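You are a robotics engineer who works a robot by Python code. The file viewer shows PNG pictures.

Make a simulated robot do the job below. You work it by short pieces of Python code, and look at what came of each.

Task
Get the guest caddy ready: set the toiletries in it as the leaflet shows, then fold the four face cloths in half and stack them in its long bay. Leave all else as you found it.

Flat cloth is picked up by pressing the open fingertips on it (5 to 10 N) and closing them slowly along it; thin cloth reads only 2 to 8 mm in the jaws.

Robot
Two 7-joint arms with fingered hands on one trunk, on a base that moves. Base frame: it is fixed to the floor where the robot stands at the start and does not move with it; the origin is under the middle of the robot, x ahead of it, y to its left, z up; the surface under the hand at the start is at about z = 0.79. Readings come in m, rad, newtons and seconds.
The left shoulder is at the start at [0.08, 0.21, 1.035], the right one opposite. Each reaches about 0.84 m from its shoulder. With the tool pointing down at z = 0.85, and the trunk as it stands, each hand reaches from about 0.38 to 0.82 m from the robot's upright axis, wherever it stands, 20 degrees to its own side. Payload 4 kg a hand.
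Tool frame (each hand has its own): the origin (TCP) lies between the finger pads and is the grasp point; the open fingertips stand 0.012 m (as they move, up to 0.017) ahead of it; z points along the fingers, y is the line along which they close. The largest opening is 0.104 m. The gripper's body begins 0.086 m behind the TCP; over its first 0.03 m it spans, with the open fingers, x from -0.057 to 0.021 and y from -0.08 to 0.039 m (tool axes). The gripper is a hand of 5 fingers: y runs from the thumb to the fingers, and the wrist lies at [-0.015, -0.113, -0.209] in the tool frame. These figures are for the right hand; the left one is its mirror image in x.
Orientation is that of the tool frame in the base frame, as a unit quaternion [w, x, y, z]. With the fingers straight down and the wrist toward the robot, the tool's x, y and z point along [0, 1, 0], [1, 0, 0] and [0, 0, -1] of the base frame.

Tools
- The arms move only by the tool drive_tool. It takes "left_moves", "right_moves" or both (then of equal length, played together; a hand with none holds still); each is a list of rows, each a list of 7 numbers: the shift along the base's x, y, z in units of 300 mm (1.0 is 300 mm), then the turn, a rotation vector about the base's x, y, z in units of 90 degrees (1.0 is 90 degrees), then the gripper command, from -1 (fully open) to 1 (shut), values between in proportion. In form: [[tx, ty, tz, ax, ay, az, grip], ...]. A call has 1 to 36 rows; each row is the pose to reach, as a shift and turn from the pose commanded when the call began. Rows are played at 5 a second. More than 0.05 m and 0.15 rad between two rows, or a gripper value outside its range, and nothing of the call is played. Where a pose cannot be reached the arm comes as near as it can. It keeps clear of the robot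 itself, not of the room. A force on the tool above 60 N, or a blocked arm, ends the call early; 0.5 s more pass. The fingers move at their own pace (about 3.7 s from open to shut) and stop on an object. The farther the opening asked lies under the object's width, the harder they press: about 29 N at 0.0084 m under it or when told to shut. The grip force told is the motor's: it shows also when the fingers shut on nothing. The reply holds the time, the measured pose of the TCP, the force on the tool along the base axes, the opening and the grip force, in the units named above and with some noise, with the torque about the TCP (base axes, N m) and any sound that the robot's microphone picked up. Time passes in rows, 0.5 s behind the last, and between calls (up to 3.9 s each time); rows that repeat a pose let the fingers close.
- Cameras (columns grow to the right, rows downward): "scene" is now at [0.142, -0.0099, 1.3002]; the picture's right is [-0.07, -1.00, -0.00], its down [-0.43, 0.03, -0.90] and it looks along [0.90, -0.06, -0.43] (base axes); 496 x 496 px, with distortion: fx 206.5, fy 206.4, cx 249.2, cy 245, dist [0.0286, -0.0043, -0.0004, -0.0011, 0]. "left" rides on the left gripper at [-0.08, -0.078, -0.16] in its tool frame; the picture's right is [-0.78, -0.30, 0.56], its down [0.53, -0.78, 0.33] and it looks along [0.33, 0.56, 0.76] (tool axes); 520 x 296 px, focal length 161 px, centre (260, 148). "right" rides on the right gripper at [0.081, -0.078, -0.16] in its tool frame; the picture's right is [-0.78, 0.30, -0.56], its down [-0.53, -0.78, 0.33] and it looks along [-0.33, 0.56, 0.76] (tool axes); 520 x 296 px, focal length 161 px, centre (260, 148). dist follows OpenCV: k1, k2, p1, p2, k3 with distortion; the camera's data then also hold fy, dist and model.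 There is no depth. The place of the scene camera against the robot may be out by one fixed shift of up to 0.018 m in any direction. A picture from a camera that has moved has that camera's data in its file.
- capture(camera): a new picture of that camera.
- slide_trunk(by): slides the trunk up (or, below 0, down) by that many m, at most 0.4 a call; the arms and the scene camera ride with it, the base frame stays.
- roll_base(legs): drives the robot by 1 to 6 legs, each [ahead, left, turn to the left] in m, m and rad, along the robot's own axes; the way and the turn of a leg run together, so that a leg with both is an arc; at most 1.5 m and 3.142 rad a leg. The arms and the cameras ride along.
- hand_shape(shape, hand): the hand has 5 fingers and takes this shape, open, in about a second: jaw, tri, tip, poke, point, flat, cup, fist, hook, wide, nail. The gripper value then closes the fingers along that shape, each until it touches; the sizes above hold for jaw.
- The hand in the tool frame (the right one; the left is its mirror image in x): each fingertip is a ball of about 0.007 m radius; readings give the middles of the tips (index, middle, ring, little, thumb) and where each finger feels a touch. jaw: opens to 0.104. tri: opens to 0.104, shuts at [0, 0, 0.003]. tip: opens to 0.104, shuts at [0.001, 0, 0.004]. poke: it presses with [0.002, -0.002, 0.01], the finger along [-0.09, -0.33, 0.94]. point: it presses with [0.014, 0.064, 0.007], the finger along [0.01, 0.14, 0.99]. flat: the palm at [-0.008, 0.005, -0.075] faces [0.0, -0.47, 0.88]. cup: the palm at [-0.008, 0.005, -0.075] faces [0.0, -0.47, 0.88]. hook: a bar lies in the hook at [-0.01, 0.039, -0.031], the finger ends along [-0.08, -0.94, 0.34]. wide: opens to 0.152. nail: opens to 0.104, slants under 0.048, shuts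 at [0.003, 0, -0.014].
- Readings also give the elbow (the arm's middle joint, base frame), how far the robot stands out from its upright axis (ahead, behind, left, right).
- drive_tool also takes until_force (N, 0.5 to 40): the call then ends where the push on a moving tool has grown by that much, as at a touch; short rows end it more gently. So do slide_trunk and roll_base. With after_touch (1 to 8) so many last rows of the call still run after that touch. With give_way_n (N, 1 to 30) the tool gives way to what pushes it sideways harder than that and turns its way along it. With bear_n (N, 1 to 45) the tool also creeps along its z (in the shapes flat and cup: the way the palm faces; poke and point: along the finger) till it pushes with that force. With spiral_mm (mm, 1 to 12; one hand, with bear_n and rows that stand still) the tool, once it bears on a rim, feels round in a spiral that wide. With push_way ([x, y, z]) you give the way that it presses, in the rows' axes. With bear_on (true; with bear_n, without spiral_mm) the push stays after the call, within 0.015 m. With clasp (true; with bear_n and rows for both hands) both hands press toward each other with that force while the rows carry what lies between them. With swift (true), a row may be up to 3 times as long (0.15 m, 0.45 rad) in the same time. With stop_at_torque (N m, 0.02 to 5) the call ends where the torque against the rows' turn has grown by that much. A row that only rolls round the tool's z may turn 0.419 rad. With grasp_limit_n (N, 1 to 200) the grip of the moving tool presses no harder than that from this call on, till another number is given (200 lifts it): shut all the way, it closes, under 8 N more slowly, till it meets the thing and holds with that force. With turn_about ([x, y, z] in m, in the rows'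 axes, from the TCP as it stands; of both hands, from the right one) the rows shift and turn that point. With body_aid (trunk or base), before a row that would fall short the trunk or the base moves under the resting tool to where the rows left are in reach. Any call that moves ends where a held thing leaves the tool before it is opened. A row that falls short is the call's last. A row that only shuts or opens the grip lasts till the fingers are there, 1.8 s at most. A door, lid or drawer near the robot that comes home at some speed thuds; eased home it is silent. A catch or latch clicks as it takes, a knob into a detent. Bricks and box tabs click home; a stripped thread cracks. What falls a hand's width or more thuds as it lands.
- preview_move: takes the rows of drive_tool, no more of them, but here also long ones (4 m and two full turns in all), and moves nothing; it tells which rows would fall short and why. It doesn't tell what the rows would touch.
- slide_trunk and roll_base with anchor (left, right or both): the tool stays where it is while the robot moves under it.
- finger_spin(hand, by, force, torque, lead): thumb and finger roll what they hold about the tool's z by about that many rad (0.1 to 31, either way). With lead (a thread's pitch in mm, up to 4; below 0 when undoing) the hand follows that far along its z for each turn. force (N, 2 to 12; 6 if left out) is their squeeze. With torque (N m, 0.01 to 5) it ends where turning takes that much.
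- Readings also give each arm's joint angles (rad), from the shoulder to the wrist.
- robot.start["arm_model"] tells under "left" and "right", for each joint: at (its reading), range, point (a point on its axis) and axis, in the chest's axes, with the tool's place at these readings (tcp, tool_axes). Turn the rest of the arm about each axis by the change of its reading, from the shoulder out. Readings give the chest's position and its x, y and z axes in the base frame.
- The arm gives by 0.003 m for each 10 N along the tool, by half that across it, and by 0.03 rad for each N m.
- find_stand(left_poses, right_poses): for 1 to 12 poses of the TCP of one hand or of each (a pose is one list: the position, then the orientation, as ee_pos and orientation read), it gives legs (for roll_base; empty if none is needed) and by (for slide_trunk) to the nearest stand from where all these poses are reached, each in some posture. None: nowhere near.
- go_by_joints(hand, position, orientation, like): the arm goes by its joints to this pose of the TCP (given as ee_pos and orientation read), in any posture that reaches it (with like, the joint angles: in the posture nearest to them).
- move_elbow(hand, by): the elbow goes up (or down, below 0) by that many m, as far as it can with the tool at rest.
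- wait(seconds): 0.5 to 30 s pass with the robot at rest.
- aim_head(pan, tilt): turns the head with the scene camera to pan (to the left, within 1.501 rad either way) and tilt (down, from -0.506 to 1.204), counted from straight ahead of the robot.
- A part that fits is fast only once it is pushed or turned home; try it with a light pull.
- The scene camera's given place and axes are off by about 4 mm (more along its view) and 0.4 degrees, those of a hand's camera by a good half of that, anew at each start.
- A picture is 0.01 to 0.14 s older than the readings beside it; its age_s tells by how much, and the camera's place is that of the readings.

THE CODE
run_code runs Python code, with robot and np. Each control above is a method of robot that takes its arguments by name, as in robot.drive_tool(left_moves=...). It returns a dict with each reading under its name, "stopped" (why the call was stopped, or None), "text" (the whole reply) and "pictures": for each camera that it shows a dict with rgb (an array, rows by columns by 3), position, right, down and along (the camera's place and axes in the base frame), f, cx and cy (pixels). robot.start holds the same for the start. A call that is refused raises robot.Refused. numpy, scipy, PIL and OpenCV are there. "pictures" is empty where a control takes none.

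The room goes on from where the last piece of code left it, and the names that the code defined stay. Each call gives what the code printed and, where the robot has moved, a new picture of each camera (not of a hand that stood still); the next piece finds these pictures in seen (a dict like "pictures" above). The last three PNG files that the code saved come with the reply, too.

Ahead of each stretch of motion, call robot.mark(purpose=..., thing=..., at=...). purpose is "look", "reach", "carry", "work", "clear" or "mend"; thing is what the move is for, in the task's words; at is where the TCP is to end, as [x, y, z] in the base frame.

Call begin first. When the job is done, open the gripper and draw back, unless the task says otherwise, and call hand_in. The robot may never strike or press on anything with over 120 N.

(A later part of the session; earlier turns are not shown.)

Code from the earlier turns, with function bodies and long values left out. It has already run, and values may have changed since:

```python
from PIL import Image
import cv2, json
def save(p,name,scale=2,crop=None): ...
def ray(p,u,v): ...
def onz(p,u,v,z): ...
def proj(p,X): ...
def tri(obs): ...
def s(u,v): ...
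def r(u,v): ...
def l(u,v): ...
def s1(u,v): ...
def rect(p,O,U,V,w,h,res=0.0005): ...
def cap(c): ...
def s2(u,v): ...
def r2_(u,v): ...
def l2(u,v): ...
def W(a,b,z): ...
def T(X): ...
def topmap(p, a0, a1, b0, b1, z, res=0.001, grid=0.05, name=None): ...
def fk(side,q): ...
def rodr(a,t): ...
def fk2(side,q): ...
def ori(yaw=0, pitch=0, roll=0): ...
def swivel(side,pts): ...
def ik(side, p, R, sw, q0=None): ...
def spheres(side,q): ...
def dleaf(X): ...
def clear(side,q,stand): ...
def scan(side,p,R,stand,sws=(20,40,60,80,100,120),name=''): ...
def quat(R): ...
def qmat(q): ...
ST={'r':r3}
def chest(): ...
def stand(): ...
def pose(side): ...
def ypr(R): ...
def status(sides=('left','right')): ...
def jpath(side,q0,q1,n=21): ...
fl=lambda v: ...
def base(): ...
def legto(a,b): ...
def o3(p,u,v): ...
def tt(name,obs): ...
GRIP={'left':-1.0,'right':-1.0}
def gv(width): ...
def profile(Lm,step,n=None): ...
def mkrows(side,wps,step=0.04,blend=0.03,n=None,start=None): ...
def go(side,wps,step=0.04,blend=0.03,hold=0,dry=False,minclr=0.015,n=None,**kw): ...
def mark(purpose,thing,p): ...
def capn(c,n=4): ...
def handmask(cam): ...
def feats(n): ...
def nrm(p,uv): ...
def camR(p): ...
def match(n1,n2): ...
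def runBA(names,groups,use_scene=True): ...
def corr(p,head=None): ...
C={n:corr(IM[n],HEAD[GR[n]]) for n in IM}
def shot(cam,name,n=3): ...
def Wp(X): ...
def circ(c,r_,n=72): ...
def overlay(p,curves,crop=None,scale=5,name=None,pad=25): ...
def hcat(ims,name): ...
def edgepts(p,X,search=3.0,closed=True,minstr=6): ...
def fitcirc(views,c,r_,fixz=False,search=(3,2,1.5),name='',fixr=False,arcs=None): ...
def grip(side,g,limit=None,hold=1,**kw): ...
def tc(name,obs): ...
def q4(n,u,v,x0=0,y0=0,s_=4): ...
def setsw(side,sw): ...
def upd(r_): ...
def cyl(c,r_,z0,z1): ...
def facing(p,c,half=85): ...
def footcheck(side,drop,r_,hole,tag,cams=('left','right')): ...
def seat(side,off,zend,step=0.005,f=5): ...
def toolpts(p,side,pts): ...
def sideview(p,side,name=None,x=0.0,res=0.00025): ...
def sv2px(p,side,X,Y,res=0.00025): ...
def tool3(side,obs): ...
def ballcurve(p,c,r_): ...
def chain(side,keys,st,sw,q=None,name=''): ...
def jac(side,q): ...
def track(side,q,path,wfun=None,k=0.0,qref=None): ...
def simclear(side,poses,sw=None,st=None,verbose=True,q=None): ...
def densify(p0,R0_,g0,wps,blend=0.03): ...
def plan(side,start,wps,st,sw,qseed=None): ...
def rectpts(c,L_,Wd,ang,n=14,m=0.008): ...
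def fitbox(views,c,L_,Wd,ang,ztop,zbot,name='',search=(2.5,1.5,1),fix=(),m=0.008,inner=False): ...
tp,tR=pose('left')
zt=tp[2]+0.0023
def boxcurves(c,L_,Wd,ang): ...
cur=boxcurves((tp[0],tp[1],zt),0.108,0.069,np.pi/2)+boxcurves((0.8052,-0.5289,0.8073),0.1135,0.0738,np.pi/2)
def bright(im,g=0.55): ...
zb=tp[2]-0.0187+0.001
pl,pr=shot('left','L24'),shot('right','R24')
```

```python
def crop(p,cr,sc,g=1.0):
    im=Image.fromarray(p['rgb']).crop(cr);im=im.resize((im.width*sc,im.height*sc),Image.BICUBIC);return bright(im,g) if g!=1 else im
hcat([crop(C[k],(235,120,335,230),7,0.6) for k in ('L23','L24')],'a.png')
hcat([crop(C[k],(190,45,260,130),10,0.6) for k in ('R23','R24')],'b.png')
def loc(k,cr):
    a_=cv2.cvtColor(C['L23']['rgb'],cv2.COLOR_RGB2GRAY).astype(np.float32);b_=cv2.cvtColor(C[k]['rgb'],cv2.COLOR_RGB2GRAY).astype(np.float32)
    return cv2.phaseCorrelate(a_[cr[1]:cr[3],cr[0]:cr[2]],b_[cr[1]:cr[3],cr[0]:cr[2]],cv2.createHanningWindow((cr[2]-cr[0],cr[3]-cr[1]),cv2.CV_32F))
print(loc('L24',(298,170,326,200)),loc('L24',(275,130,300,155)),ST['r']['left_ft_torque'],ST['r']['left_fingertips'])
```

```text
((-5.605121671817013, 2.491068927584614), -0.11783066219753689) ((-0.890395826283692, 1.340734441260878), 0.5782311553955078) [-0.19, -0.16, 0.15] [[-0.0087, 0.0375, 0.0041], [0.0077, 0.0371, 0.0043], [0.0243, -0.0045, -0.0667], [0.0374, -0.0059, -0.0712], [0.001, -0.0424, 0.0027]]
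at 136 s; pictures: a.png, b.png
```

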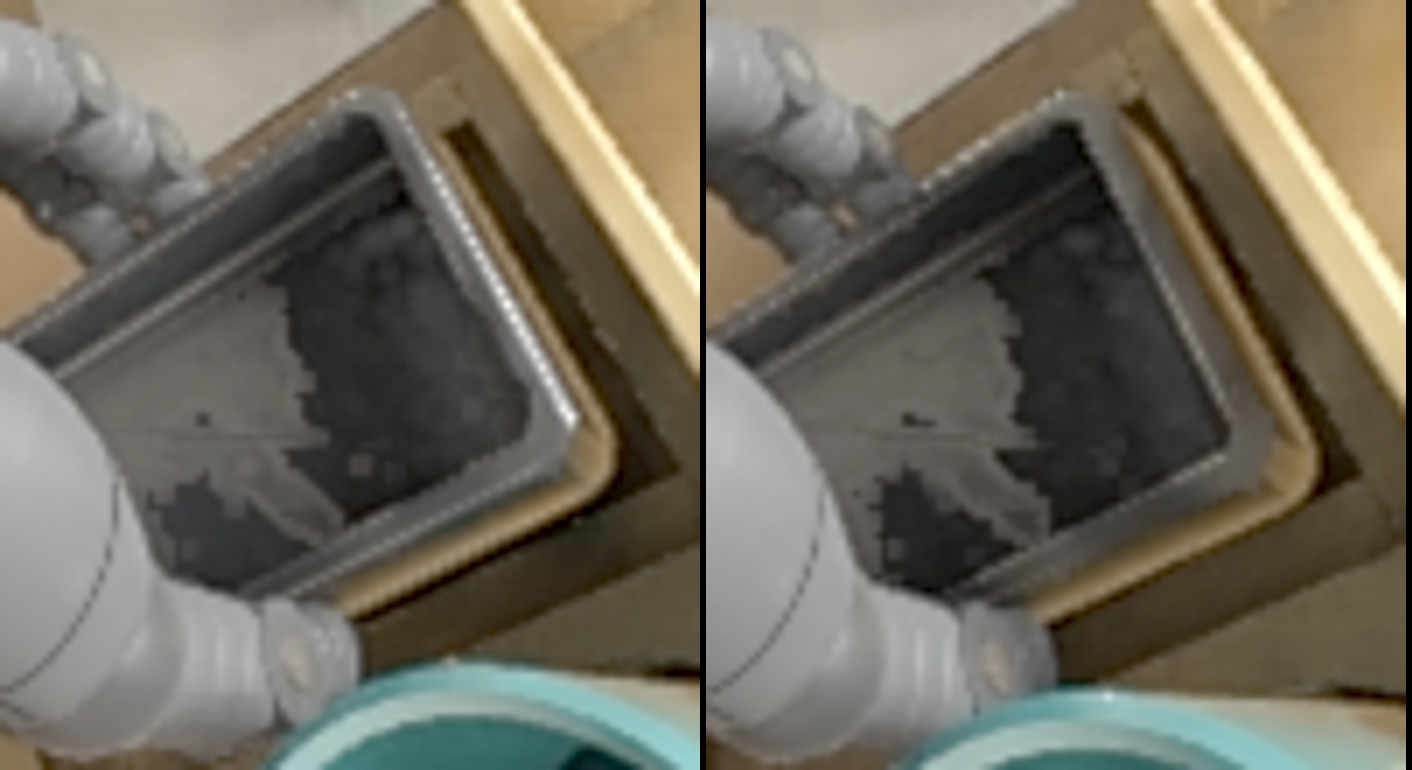

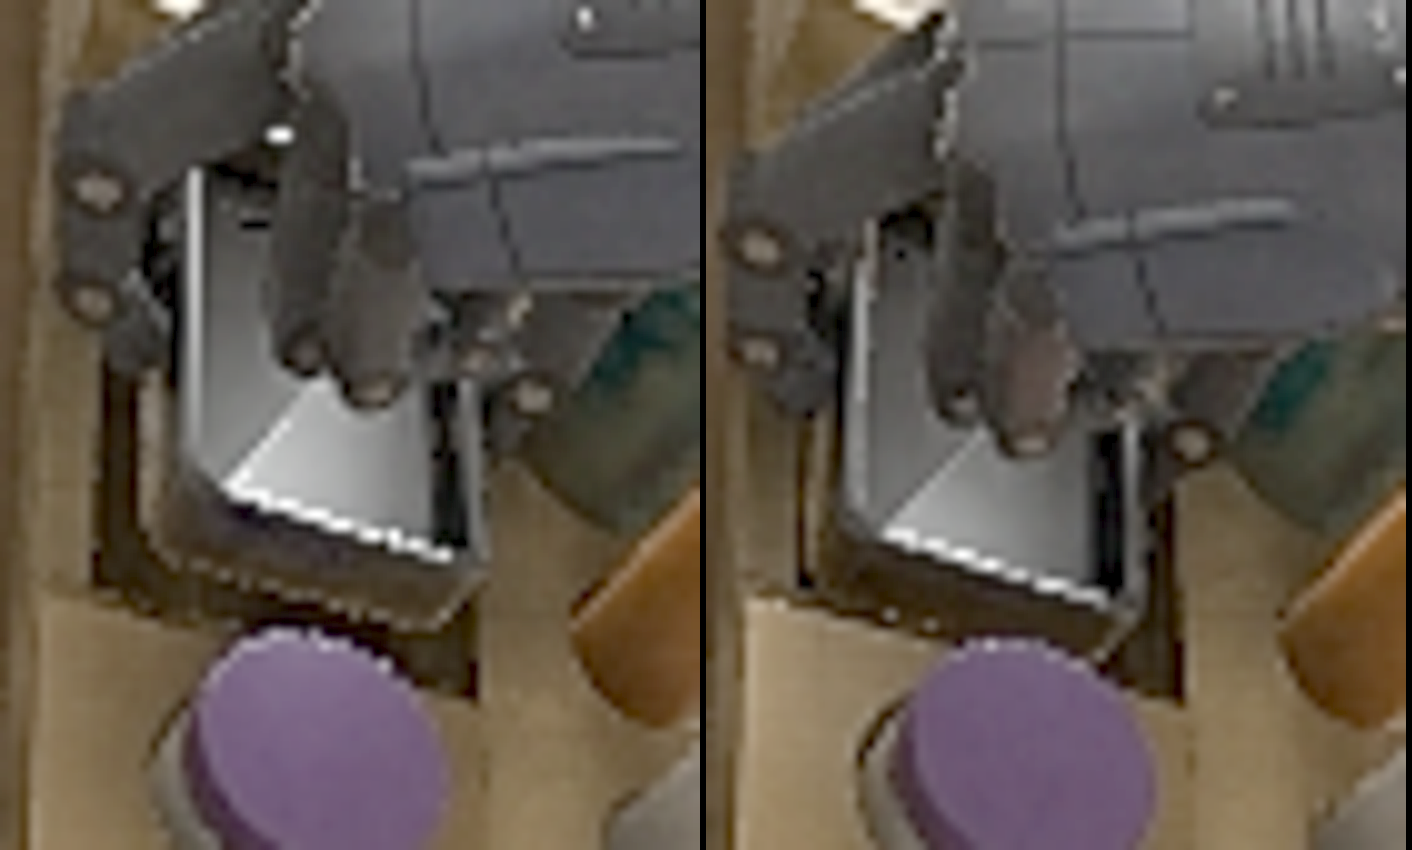

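```python
tp,tR=pose('left')
mark('carry','soap dish',(tp[0],tp[1]+0.0025,0.818))
rr=go('left',[(tp+[0,0.0025,0.0],tR,None),(tp+[0,0.0025,-0.006],tR,None)],step=0.002,blend=0,until_force=5)
pl,pr=shot('left','L25'),shot('right','R25')
hcat([crop(C['L25'],(235,120,335,230),7,0.6),crop(C['R25'],(190,45,260,130),10,0.6)],'a.png')
```

```text
sim left sw end 87 min clr 0.062 elbow (row 6/7), end clr 0.062, err 0.000 q end [ 0.05  1.15 -1.67  0.69  1.93 -1.54 -2.17]
t 137.4 stand [  0.385  -0.379   1.25  -22.089] stopped stopped in row 6 (left hand): the force on the tool changed by as much as was asked; the commanded pose now lies on the row's line, as far along as the tool got
  left [ 0.8024 -0.5267  0.8217] ypr [180.    0.2   0.1] w 0.0637 ff 11.8 F [-0.4  0.7  0.7] sw 86 clr 0.065 elbow q [ 0.07  1.17 -1.66  0.73  1.93 -1.54 -2.15]
   {'left_touch': [[-0.0092, 0.0323, 0.0052], [0.0089, 0.0338, 0.005], None, None, [-0.0001, -0.0387, 0.003]]}
at 137 s; pictures: scene, a.png
```

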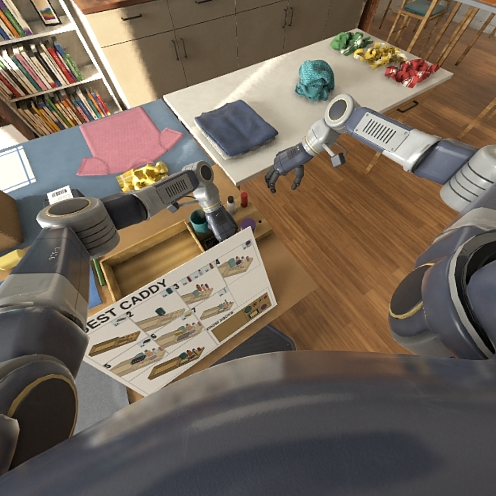

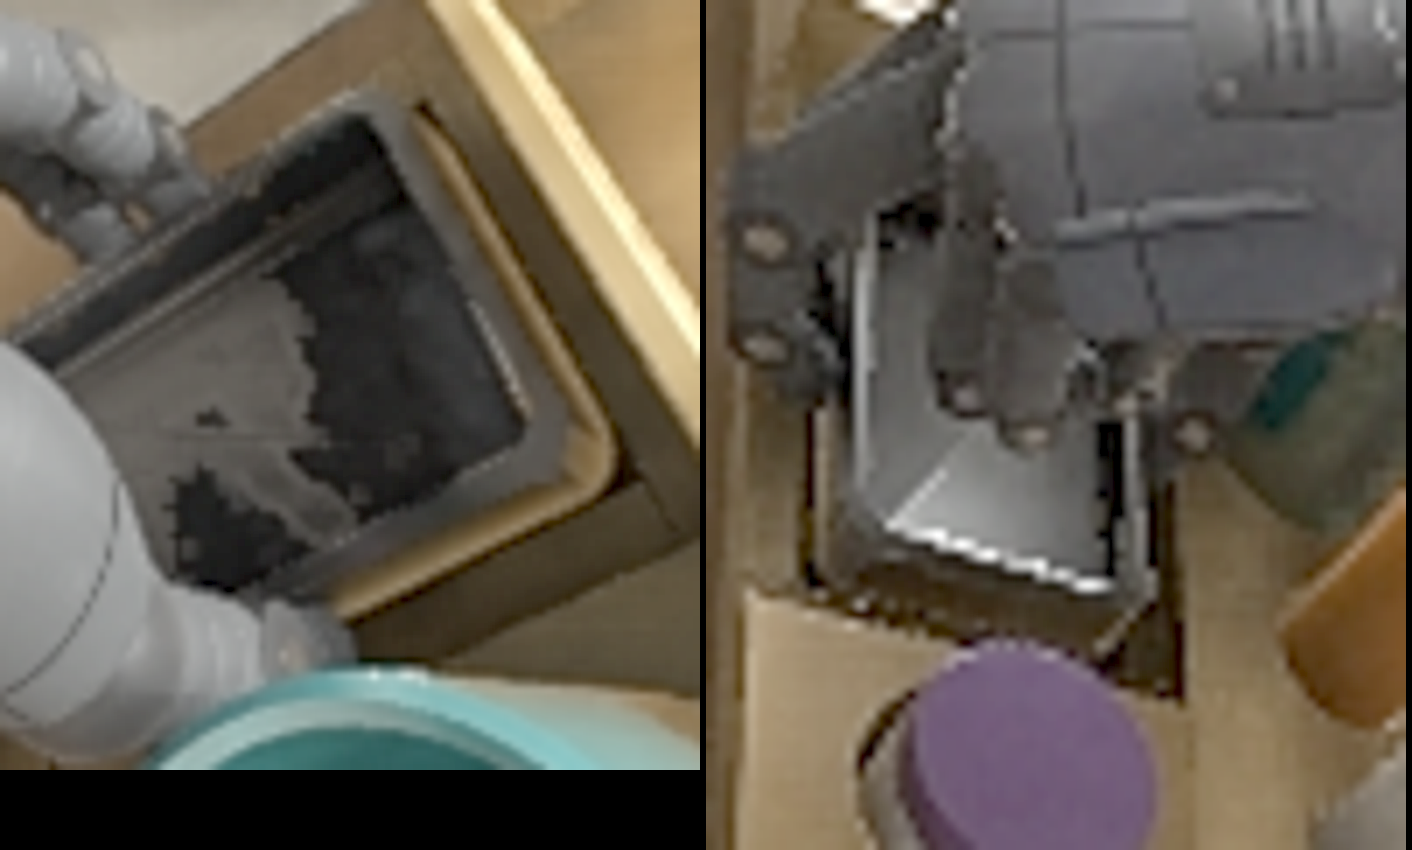

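```python
tp,tR=pose('left')
mark('clear','soap dish',(tp[0],tp[1],0.93))
grip('left',gv(0.077),hold=0)
rr=go('left',[((tp[0]-0.001,tp[1],0.85),tR,gv(0.077)),((tp[0]-0.001,tp[1]+0.005,0.93),tR,gv(0.072))],step=0.025)
pl,pr=shot('left','L26'),shot('right','R26')
hcat([bright(topmap(pl,0.74,0.87,-0.61,-0.45,0.818,res=0.0002,grid=0.01)),bright(topmap(pr,0.74,0.87,-0.61,-0.45,0.818,res=0.0002,grid=0.01))],'a.png')
hcat([crop(C['L26'],(235,140,335,250),7,0.6),crop(C['R26'],(190,45,260,130),10,0.6)],'b.png')
```

```text
t 138.9 stand [  0.385  -0.379   1.25  -22.094] stopped None
  left [ 0.801  -0.5268  0.8209] ypr [180.    0.1   0.1] w 0.078 ff 0.1 F [-2.6 -0.1 -0.8] sw 86 clr 0.065 elbow q [ 0.07  1.16 -1.66  0.74  1.92 -1.54 -2.15]
   {'left_touch': [None, None, None, None, [-0.0046, -0.055, 0.003]]}
  sim left sw end 85 min clr 0.061 palm (row 5/6), end clr 0.061, err 0.000 q end [ 0.18  1.34 -1.6   0.98  2.   -1.66 -1.96]
t 141.2 stand [  0.385  -0.379   1.25  -22.089] stopped None
  left [ 0.8026 -0.5214  0.9303] ypr [180.    0.1   0.1] w 0.0728 ff 0.0 F [-0.8 -0.5 -2.3] sw 84 clr 0.060 palm q [ 0.19  1.33 -1.59  0.99  1.98 -1.67 -1.96]
at 141 s; pictures: scene, left, a.png, b.png
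```

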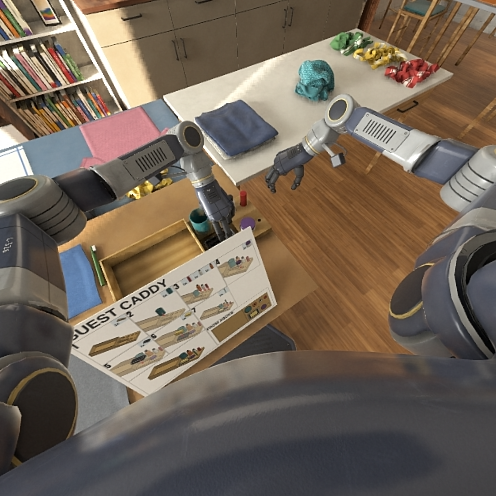

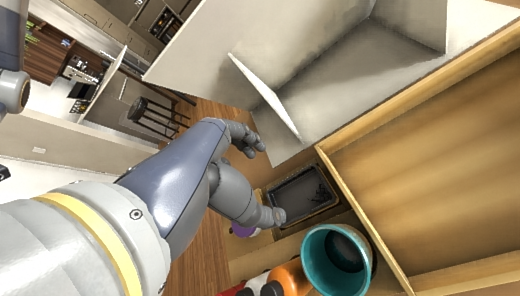

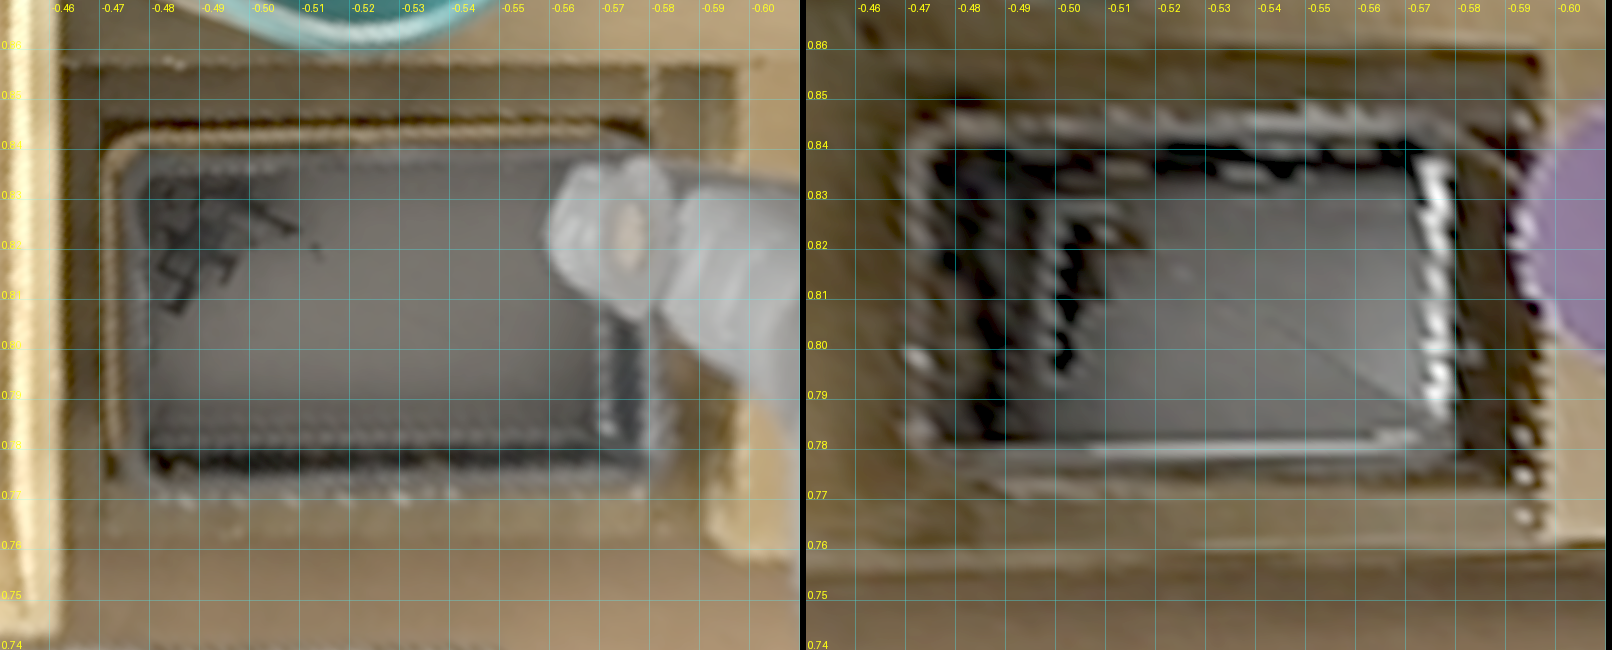

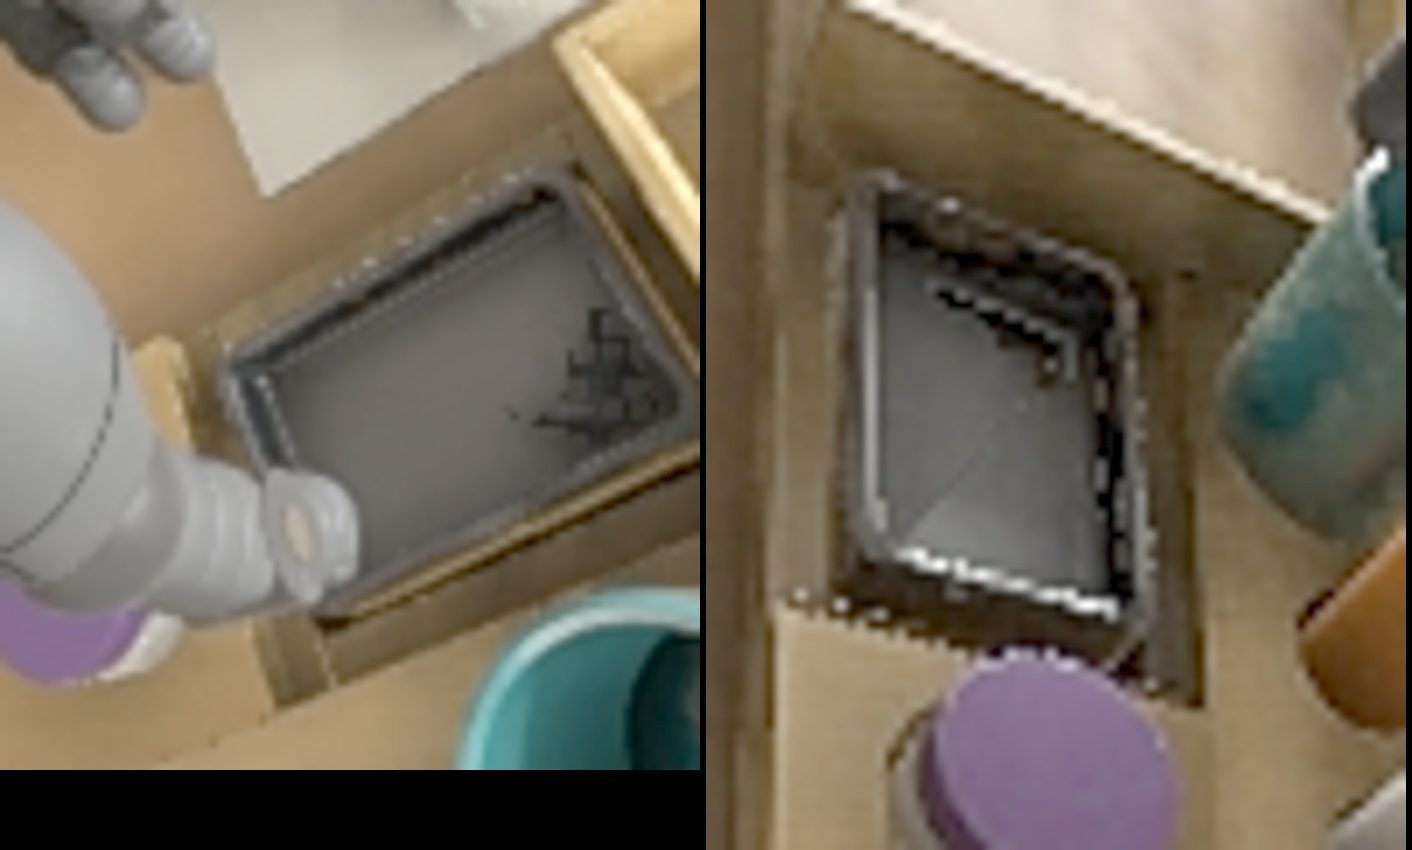

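```python
for k in ('R23','R24','R25','R26'):
    fitcirc([C[k]],(0.806,-0.687,0.817),0.0062,fixz=True,fixr=True,search=(2.5,1.5,1),name=k+' well6')
def ct(k,cr,k0='R23'):
    a_=cv2.cvtColor(C[k0]['rgb'],cv2.COLOR_RGB2GRAY).astype(np.float32);b_=cv2.cvtColor(C[k]['rgb'],cv2.COLOR_RGB2GRAY).astype(np.float32)
    return cv2.phaseCorrelate(a_[cr[1]:cr[3],cr[0]:cr[2]],b_[cr[1]:cr[3],cr[0]:cr[2]],cv2.createHanningWindow((cr[2]-cr[0],cr[3]-cr[1]),cv2.CV_32F))
print('leaflet',ct('R26',(20,0,180,110)))
hcat([topmap(C['L15'],0.97,1.08,-0.17,-0.10,0.795,res=0.00015,grid=0.01),topmap(C['L17'],0.88,1.08,-0.17,-0.10,0.795,res=0.00025,grid=0.01),topmap(C['L5'],0.88,1.08,-0.17,-0.10,0.795,res=0.00025,grid=0.01),topmap(C['L12'],0.88,1.08,-0.17,-0.10,0.795,res=0.00025,grid=0.01),topmap(C['R8'],0.88,1.08,-0.17,-0.10,0.795,res=0.00025,grid=0.01)],'a.png')
qr=np.array(ST['r']['right_joint angles']);ql=np.array([0.9,1.4,-1.8,0.8,1.4,-0.6,0.4])
for st in [(0.40,-0.10,1.25,0),(0.41,-0.10,1.25,0),(0.41,-0.10,1.21,0),(0.41,-0.13,1.22,-4)]:
    print(st)
    scan('left',(1.147,0.084,0.809),ori(4),st,name='soap')
    scan('right',(1.0,-0.137,0.80),ori(88),st,name='brush')
```

```text
R23 well6  [ 0.8061 -0.6852  0.817 ] dia 0.0124 n 72 med 0.19 px
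R24 well6  [ 0.8066 -0.6856  0.817 ] dia 0.0124 n 72 med 0.19 px
R25 well6  [ 0.8068 -0.6851  0.817 ] dia 0.0124 n 72 med 0.19 px
R26 well6  [ 0.8127 -0.6862  0.817 ] dia 0.0124 n 72 med 0.23 px
leaflet ((-0.14153009117745796, -0.009418429942556372), 0.8192494332790374)
(0.4, -0.1, 1.25, 0)
soap         l 20:-- 40:-- 60:-- 80:-- 100:-- 120:-- 
brush        r 20:-27e 40:-22e 60:-11e 80:+6e 100:+27e 120:+50e q4=0.29
(0.41, -0.1, 1.25, 0)
soap         l 20:+183e 40:+203e 60:+222e 80:+238e 100:+248u 120:+248u q4=0.21
brush        r 20:-31e 40:-25e 60:-12e 80:+9e 100:+35e 120:+63e q4=0.41
(0.41, -0.1, 1.21, 0)
soap         l 20:+192e 40:+221e 60:+244u 80:+253u 100:+257u 120:+257u q4=0.42
brush        r 20:-41u 40:-38u 60:-19u 80:+1e 100:+28e 120:+60e q4=0.58
(0.41, -0.13, 1.22, -4)
soap         l 20:+179e 40:+212e 60:+228u 80:+239u 100:+243u 120:+243u q4=0.54
brush        r 20:-29e 40:-24e 60:-15e 80:-0e 100:+20e 120:+43e q4=0.33
at 141 s; pictures: a.png
```

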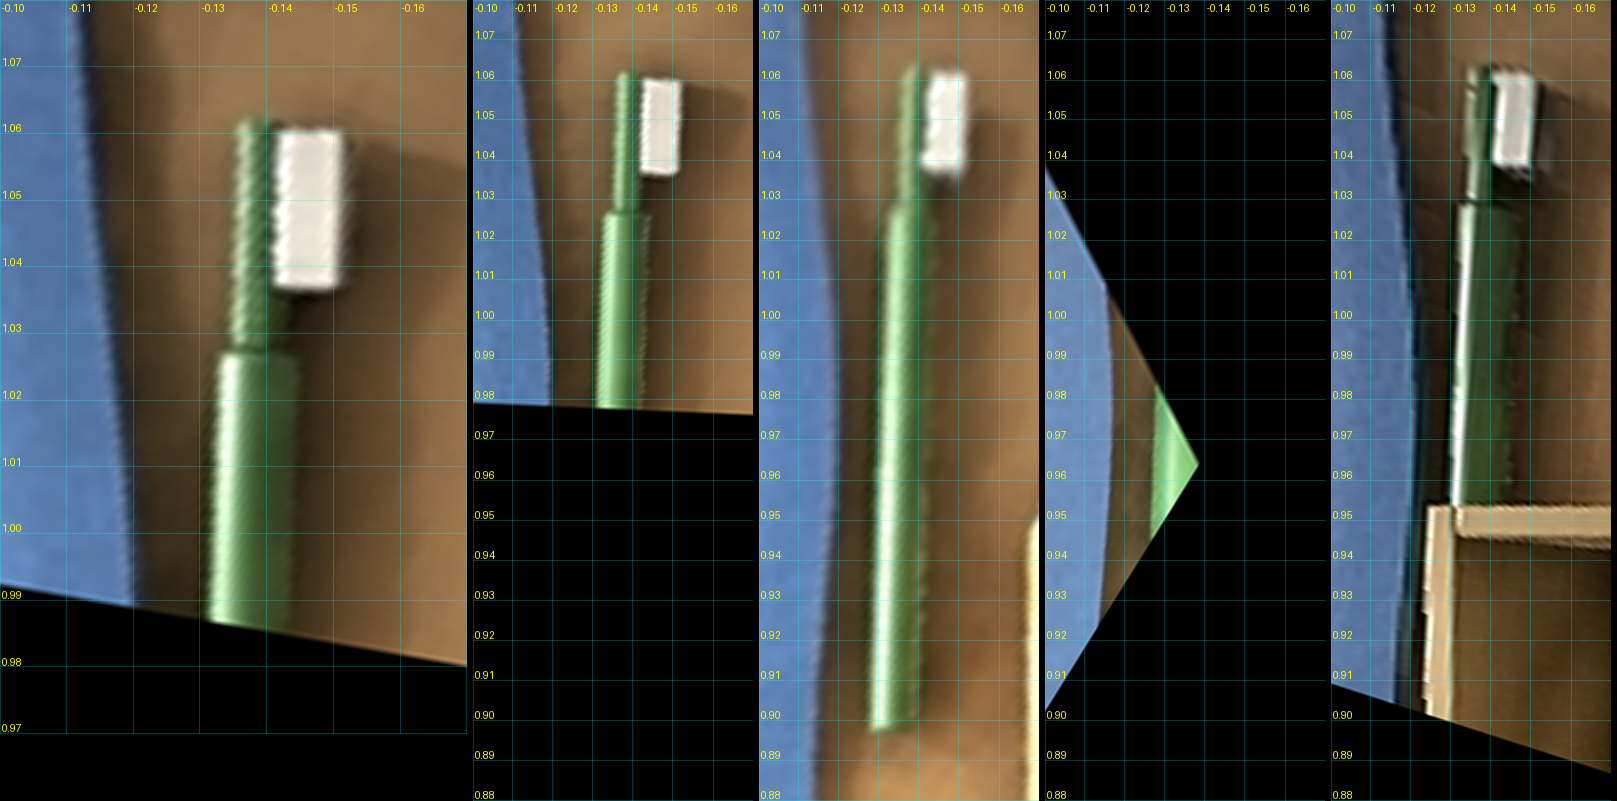

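```python
p=shot('scene','S27');c,Rc=chest()
for u,v in ((150,393),(200,369),(250,359),(300,356),(350,356),(400,358)):
    print([np.round(Rc.T@(onz(p,u,v,z)-c),3)[:2] for z in (1.2,1.0,0.77)])
for st in [(0.415,-0.08,1.25,0),(0.415,-0.08,1.25,4),(0.415,-0.06,1.22,2),(0.415,-0.06,1.25,8)]:
    print(st)
    for pt in (0,6): scan('left',(1.147,0.084,0.809),ori(4,pt),st,name='soap %d'%pt)
    scan('right',(1.008,-0.137,0.80),ori(88),st,name='brush')
```

```text
[array([0.087, 0.099]), array([0.075, 0.182]), array([0.061, 0.277])]
[array([0.097, 0.048]), array([0.093, 0.091]), array([0.088, 0.141])]
[array([ 0.096, -0.005]), array([ 0.09 , -0.004]), array([ 0.083, -0.003])]
[array([ 0.088, -0.059]), array([ 0.075, -0.1  ]), array([ 0.061, -0.147])]
[array([ 0.077, -0.111]), array([ 0.057, -0.194]), array([ 0.033, -0.288])]
[array([ 0.065, -0.163]), array([ 0.036, -0.285]), array([ 0.002, -0.425])]
(0.415, -0.08, 1.25, 0)
soap 0       l 20:+196e 40:+219e 60:+240e 80:+258e 100:+266u 120:+267u q4=0.27
soap 6       l 20:+202e 40:+232e 60:+259e 80:+277u 100:+281u 120:+281u q4=0.46
brush        r 20:-24e 40:-19e 60:-8e 80:+12e 100:+37e 120:+64e q4=0.40
(0.415, -0.08, 1.25, 4)
soap 0       l 20:-- 40:-- 60:-- 80:-- 100:-- 120:-- 
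soap 6       l 20:+195e 40:+217e 60:+238e 80:+256e 100:+266u 120:+265u q4=0.27
brush        r 20:-24u 40:-19e 60:-8e 80:+15e 100:+46e 120:+79e q4=0.55
(0.415, -0.06, 1.22, 2)
soap 0       l 20:+209e 40:+233e 60:+254e 80:+272e 100:+277u 120:+276u q4=0.31
soap 6       l 20:+217e 40:+249e 60:+275e 80:+288u 100:+291u 120:+290u q4=0.49
brush        r 20:-43u 40:-35u 60:-14u 80:+3e 100:+33e 120:+67e q4=0.61
(0.415, -0.06, 1.25, 8)
soap 0       l 20:-- 40:-- 60:-- 80:-- 100:-- 120:-- 
soap 6       l 20:-- 40:-- 60:-- 80:-- 100:-- 120:-- 
brush        r 20:-35u 40:-21u 60:-10e 80:+14e 100:+50e 120:+89e q4=0.67
at 141 s; pictures: none, as the robot has not moved
```

```python
def go2(wl,wr,step=0.04,blend=0.03,hold=0,dry=False,minclr=0.015,n=None,**kw):
    n=n or max(len(mkrows('left',wl,step,blend)[0]),len(mkrows('right',wr,step,blend)[0]))
    rl,pl_=mkrows('left',wl,step,blend,n);rr_,pr_=mkrows('right',wr,step,blend,n);rl+=[rl[-1]]*hold;rr_+=[rr_[-1]]*hold
    c=min(simclear('left',pl_),simclear('right',pr_))
    pv=robot.preview_move(left_moves=rl,right_moves=rr_);bad='would fall short' in pv['text']
    if bad or dry: print('  preview:',len(rl),'rows',pv['text'][:500])
    if dry or bad or c<minclr:
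        print('  NOT MOVED');return None
    rr=upd(robot.drive_tool(left_moves=rl,right_moves=rr_,**kw));GRIP['left']=rl[-1][6];GRIP['right']=rr_[-1][6]
    status();return rr
def roll(a,b,hdeg,first='move',**kw):
    st=stand();p_=np.array(st[:2]);h=np.radians(st[3]);dh=np.radians(hdeg)-h;d=np.array([a,b])-p_
    hh=h if first=='move' else h+dh;mv=[float(np.cos(hh)*d[0]+np.sin(hh)*d[1]),float(-np.sin(hh)*d[0]+np.cos(hh)*d[1]),0.0]
    legs=[mv,[0,0,float(dh)]] if first=='move' else [[0,0,float(dh)],mv]
    legs=[l_ for l_ in legs if np.hypot(l_[0],l_[1])>0.003 or abs(l_[2])>0.015]
    rr=upd(robot.roll_base(legs=legs,**kw));status();return rr
mark('reach','soap',(1.147,0.084,0.809))
rr=go2([((0.84,-0.45,0.98),ori(-150),None),((0.98,-0.35,1.0),ori(-70),None),((1.054,-0.326,1.0),ori(-10),gv(0.072))],[((0.80,-0.77,1.02),ori(58),gv(0.03))])
if rr: roll(0.40,-0.14,-12)
```

```text
sim left sw end 103 min clr 0.063 palm (row 0/25), end clr 0.158, err 0.000 q end [ 0.91  1.65 -1.81  1.47  1.13 -0.92  1.  ]
  sim right sw end 87 min clr 0.194 palm (row 12/25), end clr 0.196, err 0.000 q end [ 0.87  1.5  -1.56  1.25  2.07 -1.24 -1.12]
t 146.7 stand [  0.385  -0.378   1.251 -22.089] stopped None
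  left [ 1.0542 -0.3251  0.9998] ypr [-10.2   0.1  -0.1] w 0.0728 ff 0.1 F [-2.1  0.2 -0.2] sw 105 clr 0.162 upper q [ 0.91  1.67 -1.83  1.48  1.14 -0.89  1.01]
  right [ 0.8004 -0.7691  1.0206] ypr [58.   0.2  0.2] w 0.0315 ff 0.0 F [ 1.8 -0.5 -2.2] sw 86 clr 0.195 palm q [ 0.87  1.5  -1.54  1.26  2.06 -1.25 -1.11]
t 149.3 stand [  0.399  -0.142   1.251 -12.069] stopped None
  left [1.0483 0.0257 1.    ] ypr [-0.3  0.2  0. ] w 0.0728 ff 0.0 F [-0.4  0.1  0. ] sw 105 clr 0.264 upper q [ 0.91  1.67 -1.83  1.48  1.14 -0.89  1.01]
  right [ 0.8759 -0.4556  1.0198] ypr [68.   0.1  0.3] w 0.0315 ff 0.1 F [ 0.9 -1.3 -2.5] sw 86 clr 0.126 cam q [ 0.87  1.5  -1.54  1.26  2.06 -1.25 -1.11]
at 149 s; pictures: scene, right, left
```

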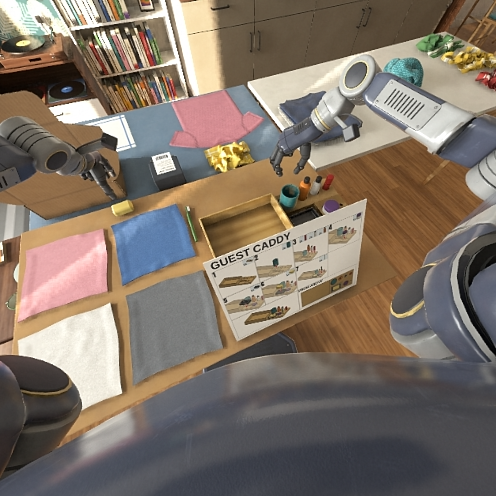

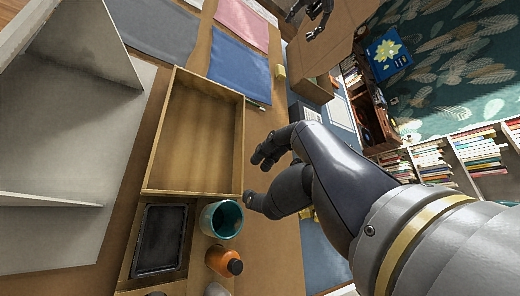

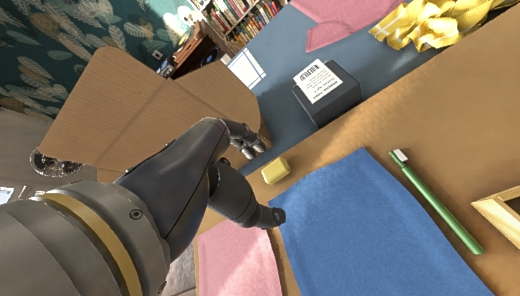

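```python
shot('left','L28');shot('right','R28');shot('scene','S28')
rr=go('left',[((1.135,0.08,0.92),ori(4),gv(0.07)),((1.143,0.084,0.862),ori(4),gv(0.068))],step=0.035)
p=shot('left','L29')
hcat([topmap(p,1.09,1.20,0.03,0.14,0.812,res=0.0002,grid=0.01),topmap(C['L28'],1.09,1.20,0.03,0.14,0.812,res=0.0002,grid=0.01),topmap(p,1.09,1.20,0.03,0.14,0.793,res=0.0002,grid=0.01)],'a.png')
print(T(p['position']),T(C['L28']['position']))
```

```text
sim left sw end 102 min clr 0.252 upper (row 6/7), end clr 0.252, err 0.000 q end [ 0.68  1.33 -1.9   0.76  1.22 -0.61  0.66]
t 151.9 stand [  0.4    -0.14    1.25  -12.049] stopped None
  left [1.1437 0.0849 0.8621] ypr [ 4.2 -0.2 -0.1] w 0.0686 ff 0.0 F [-1.  -1.8  0.4] sw 102 clr 0.253 upper q [ 0.69  1.34 -1.9   0.78  1.23 -0.61  0.67]
[ 1.073  -0.0005  1.0207] [ 0.9705 -0.0542  1.1581]
at 152 s; pictures: scene, left, a.png
```

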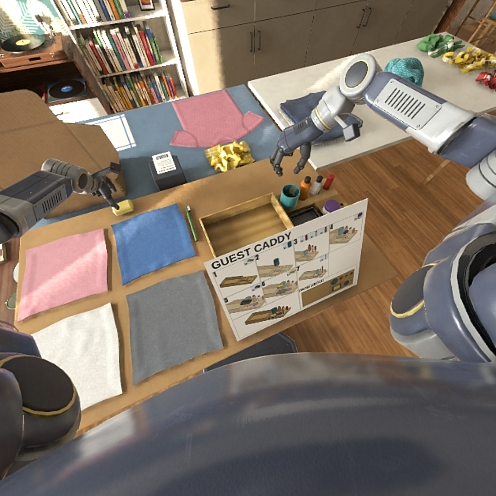

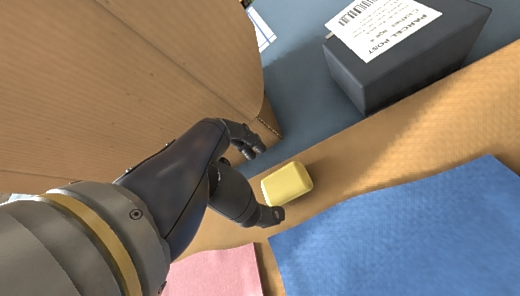

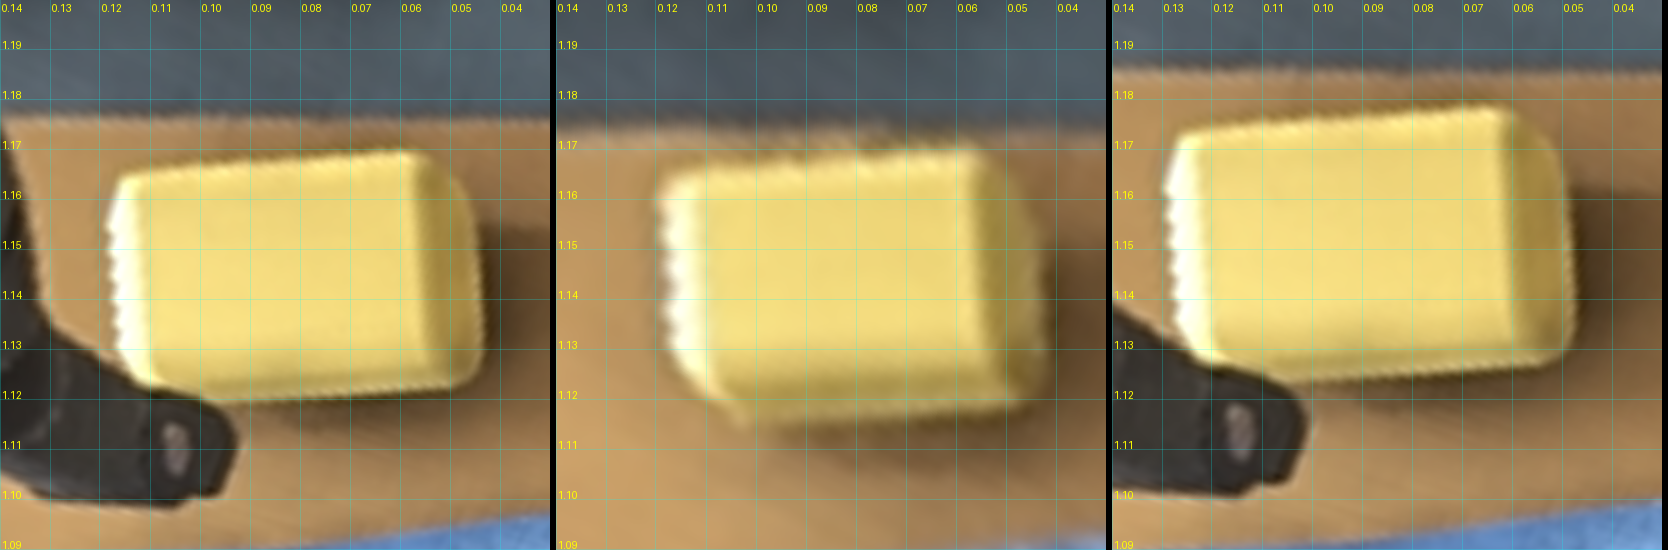

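```python
rr=go('left',[((1.1455,0.084,0.8095),ori(4.3),gv(0.062))],step=0.02)
rr=grip('left',1,limit=9,hold=2)
SOAP0=pose('left');p=shot('left','L30')
if rr['left_width']>0.03:
    mark('carry','soap',(0.809,-0.528,0.832))
    rr=go('left',[((1.14,0.082,0.90),ori(4),None),((1.03,0.0,0.99),ori(-10),None)],step=0.035)
    p2=shot('left','L31');hcat([crop(p,(235,120,335,230),6),crop(p2,(235,120,335,230),6)],'a.png')
qr=np.array(ST['r']['right_joint angles'])
for st in [(0.40,-0.14,1.25,12),(0.40,-0.14,1.25,18),(0.40,-0.14,1.29,18),(0.40,-0.18,1.27,22)]:
    print(st);scan('right',(1.008,-0.137,0.80),ori(88),st,name='brush')
```

```text
sim left sw end 102 min clr 0.238 upper (row 4/5), end clr 0.238, err 0.000 q end [ 0.6   1.22 -1.9   0.59  1.24 -0.52  0.61]
t 153.1 stand [  0.4    -0.14    1.25  -12.049] stopped None
  left [1.1455 0.0848 0.8092] ypr [4.2 0.2 0.1] w 0.0629 ff 0.0 F [ 0.2 -0.5 -0.4] sw 100 clr 0.239 upper q [ 0.61  1.22 -1.87  0.61  1.21 -0.52  0.61]
t 155.2 stand [  0.4    -0.14    1.25  -12.049] stopped None
  left [1.1455 0.0847 0.8096] ypr [4.2 0.2 0.1] w 0.0387 ff 9.4 F [ 0.1 -0.2 -0.1] sw 100 clr 0.239 upper q [ 0.61  1.22 -1.87  0.61  1.21 -0.52  0.61]
   {'left_touch': [[-0.0091, 0.0195, 0.004], [0.0083, 0.0202, 0.0037], None, None, [0.0004, -0.0231, 0.0029]]}
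  sim left sw end 103 min clr 0.242 upper (row 0/9), end clr 0.244, err 0.000 q end [ 0.91  1.64 -1.83  1.53  1.15 -0.84  0.88]
t 157.5 stand [  0.4    -0.14    1.25  -12.049] stopped None
  left [1.0296 0.0001 0.99  ] ypr [-9.9 -0.1 -0.1] w 0.0385 ff 8.8 F [ 0.1 -0.2 -1.2] sw 104 clr 0.244 cam q [ 0.92  1.65 -1.83  1.54  1.16 -0.83  0.89]
   {'left_touch': [[-0.0082, 0.0199, 0.0044], [0.009, 0.0203, 0.0031], None, None, [-0.0003, -0.0239, 0.003]]}
(0.4, -0.14, 1.25, 12)
brush        r 20:-30u 40:-15u 60:+3e 80:+28e 100:+61e 120:+95e q4=0.61
(0.4, -0.14, 1.25, 18)
brush        r 20:-43u 40:-23u 60:+6u 80:+34e 100:+72e 120:+105u q4=0.77
(0.4, -0.14, 1.29, 18)
brush        r 20:-21e 40:-9e 60:+12e 80:+42e 100:+78e 120:+115e q4=0.61
(0.4, -0.18, 1.27, 22)
brush        r 20:-26u 40:-5u 60:+18e 80:+49e 100:+88e 120:+119u q4=0.74
at 157 s; pictures: scene, left, a.png
```

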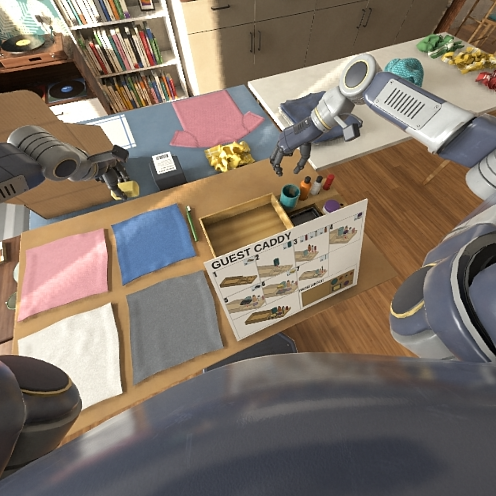

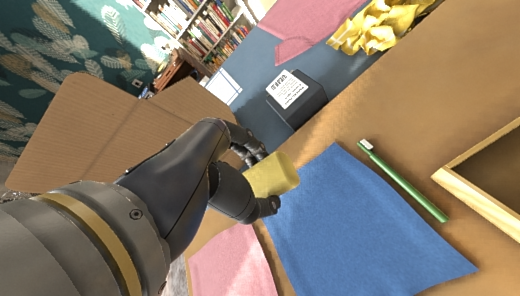

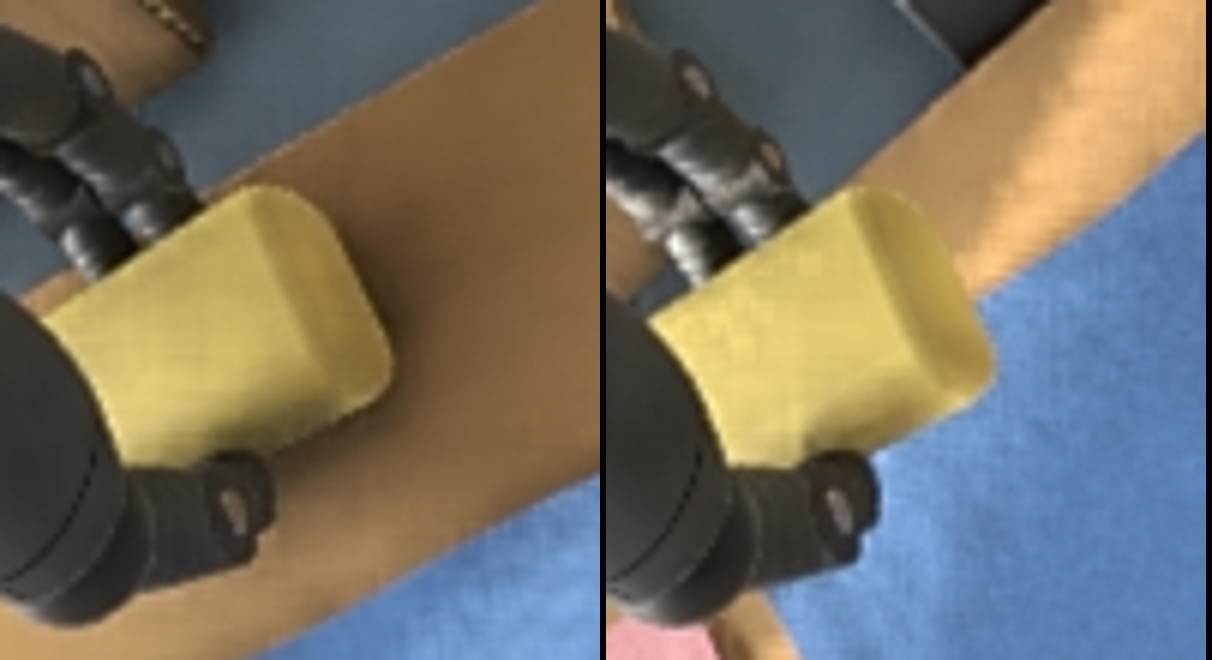

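```python
stP=(0.385,-0.378,1.25,-20)
for psi in (-10,10,30):
    print(psi,np.round(ori(90+psi,0,-90),2).tolist())
    for sw in (70,100):
        plan('right',((0.96,-0.58,1.02),ori(52)),[((0.88,-0.70,1.03),ori(70+psi,0,-50),None),((0.812,-0.687,1.0),ori(90+psi,0,-90),None),((0.812,-0.687,0.91),ori(90+psi,0,-90),None)],stP,sw,qr)
```

```text
-10 [[-0.0, 0.17, 0.98], [-0.0, 0.98, -0.17], [-1.0, -0.0, -0.0]]
   start err 0.000 clr 0.175 cam [ 0.24  1.38 -1.27  0.91  1.63 -1.17 -0.69]   sim right sw end 87 min clr 0.076 cam (row 5/17), end clr 0.111, err 0.000 q end [ 1.34  0.92 -2.26  1.49  0.47  0.62 -1.27]
   start err 0.000 clr 0.175 cam [ 0.25  1.61 -1.74  0.91  2.15 -0.95 -0.77]   sim right sw end 61 min clr 0.076 cam (row 5/17), end clr 0.111, err 0.000 q end [ 1.59  0.67 -2.09  1.49 -0.31  0.59 -0.73]
10 [[-0.0, -0.17, 0.98], [0.0, 0.98, 0.17], [-1.0, 0.0, -0.0]]
   start err 0.000 clr 0.175 cam [ 0.24  1.38 -1.27  0.91  1.63 -1.17 -0.69]   sim right sw end 21 min clr 0.086 palm (row 14/18), end clr 0.110, err 0.013 q end [ 1.22  0.29 -1.07  1.24  1.86 -1.39 -2.98]
   start err 0.000 clr 0.175 cam [ 0.25  1.61 -1.74  0.91  2.15 -0.95 -0.77]   sim right sw end 22 min clr 0.085 palm (row 14/18), end clr 0.110, err 0.013 q end [ 1.25  0.31 -1.12  1.24  1.89 -1.37 -2.98]
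30 [[-0.0, -0.5, 0.87], [-0.0, 0.87, 0.5], [-1.0, 0.0, -0.0]]
   start err 0.000 clr 0.175 cam [ 0.24  1.38 -1.27  0.91  1.63 -1.17 -0.69]   sim right sw end 24 min clr 0.102 palm (row 15/20), end clr 0.124, err 0.016 q end [ 0.76  0.53 -0.68  0.88  1.86 -1.76 -2.98]
   start err 0.000 clr 0.175 cam [ 0.25  1.61 -1.74  0.91  2.15 -0.95 -0.77]   sim right sw end 27 min clr 0.102 palm (row 15/20), end clr 0.124, err 0.016 q end [ 0.8   0.54 -0.76  0.88  1.91 -1.73 -2.98]
at 157 s; pictures: none, as the robot has not moved
```

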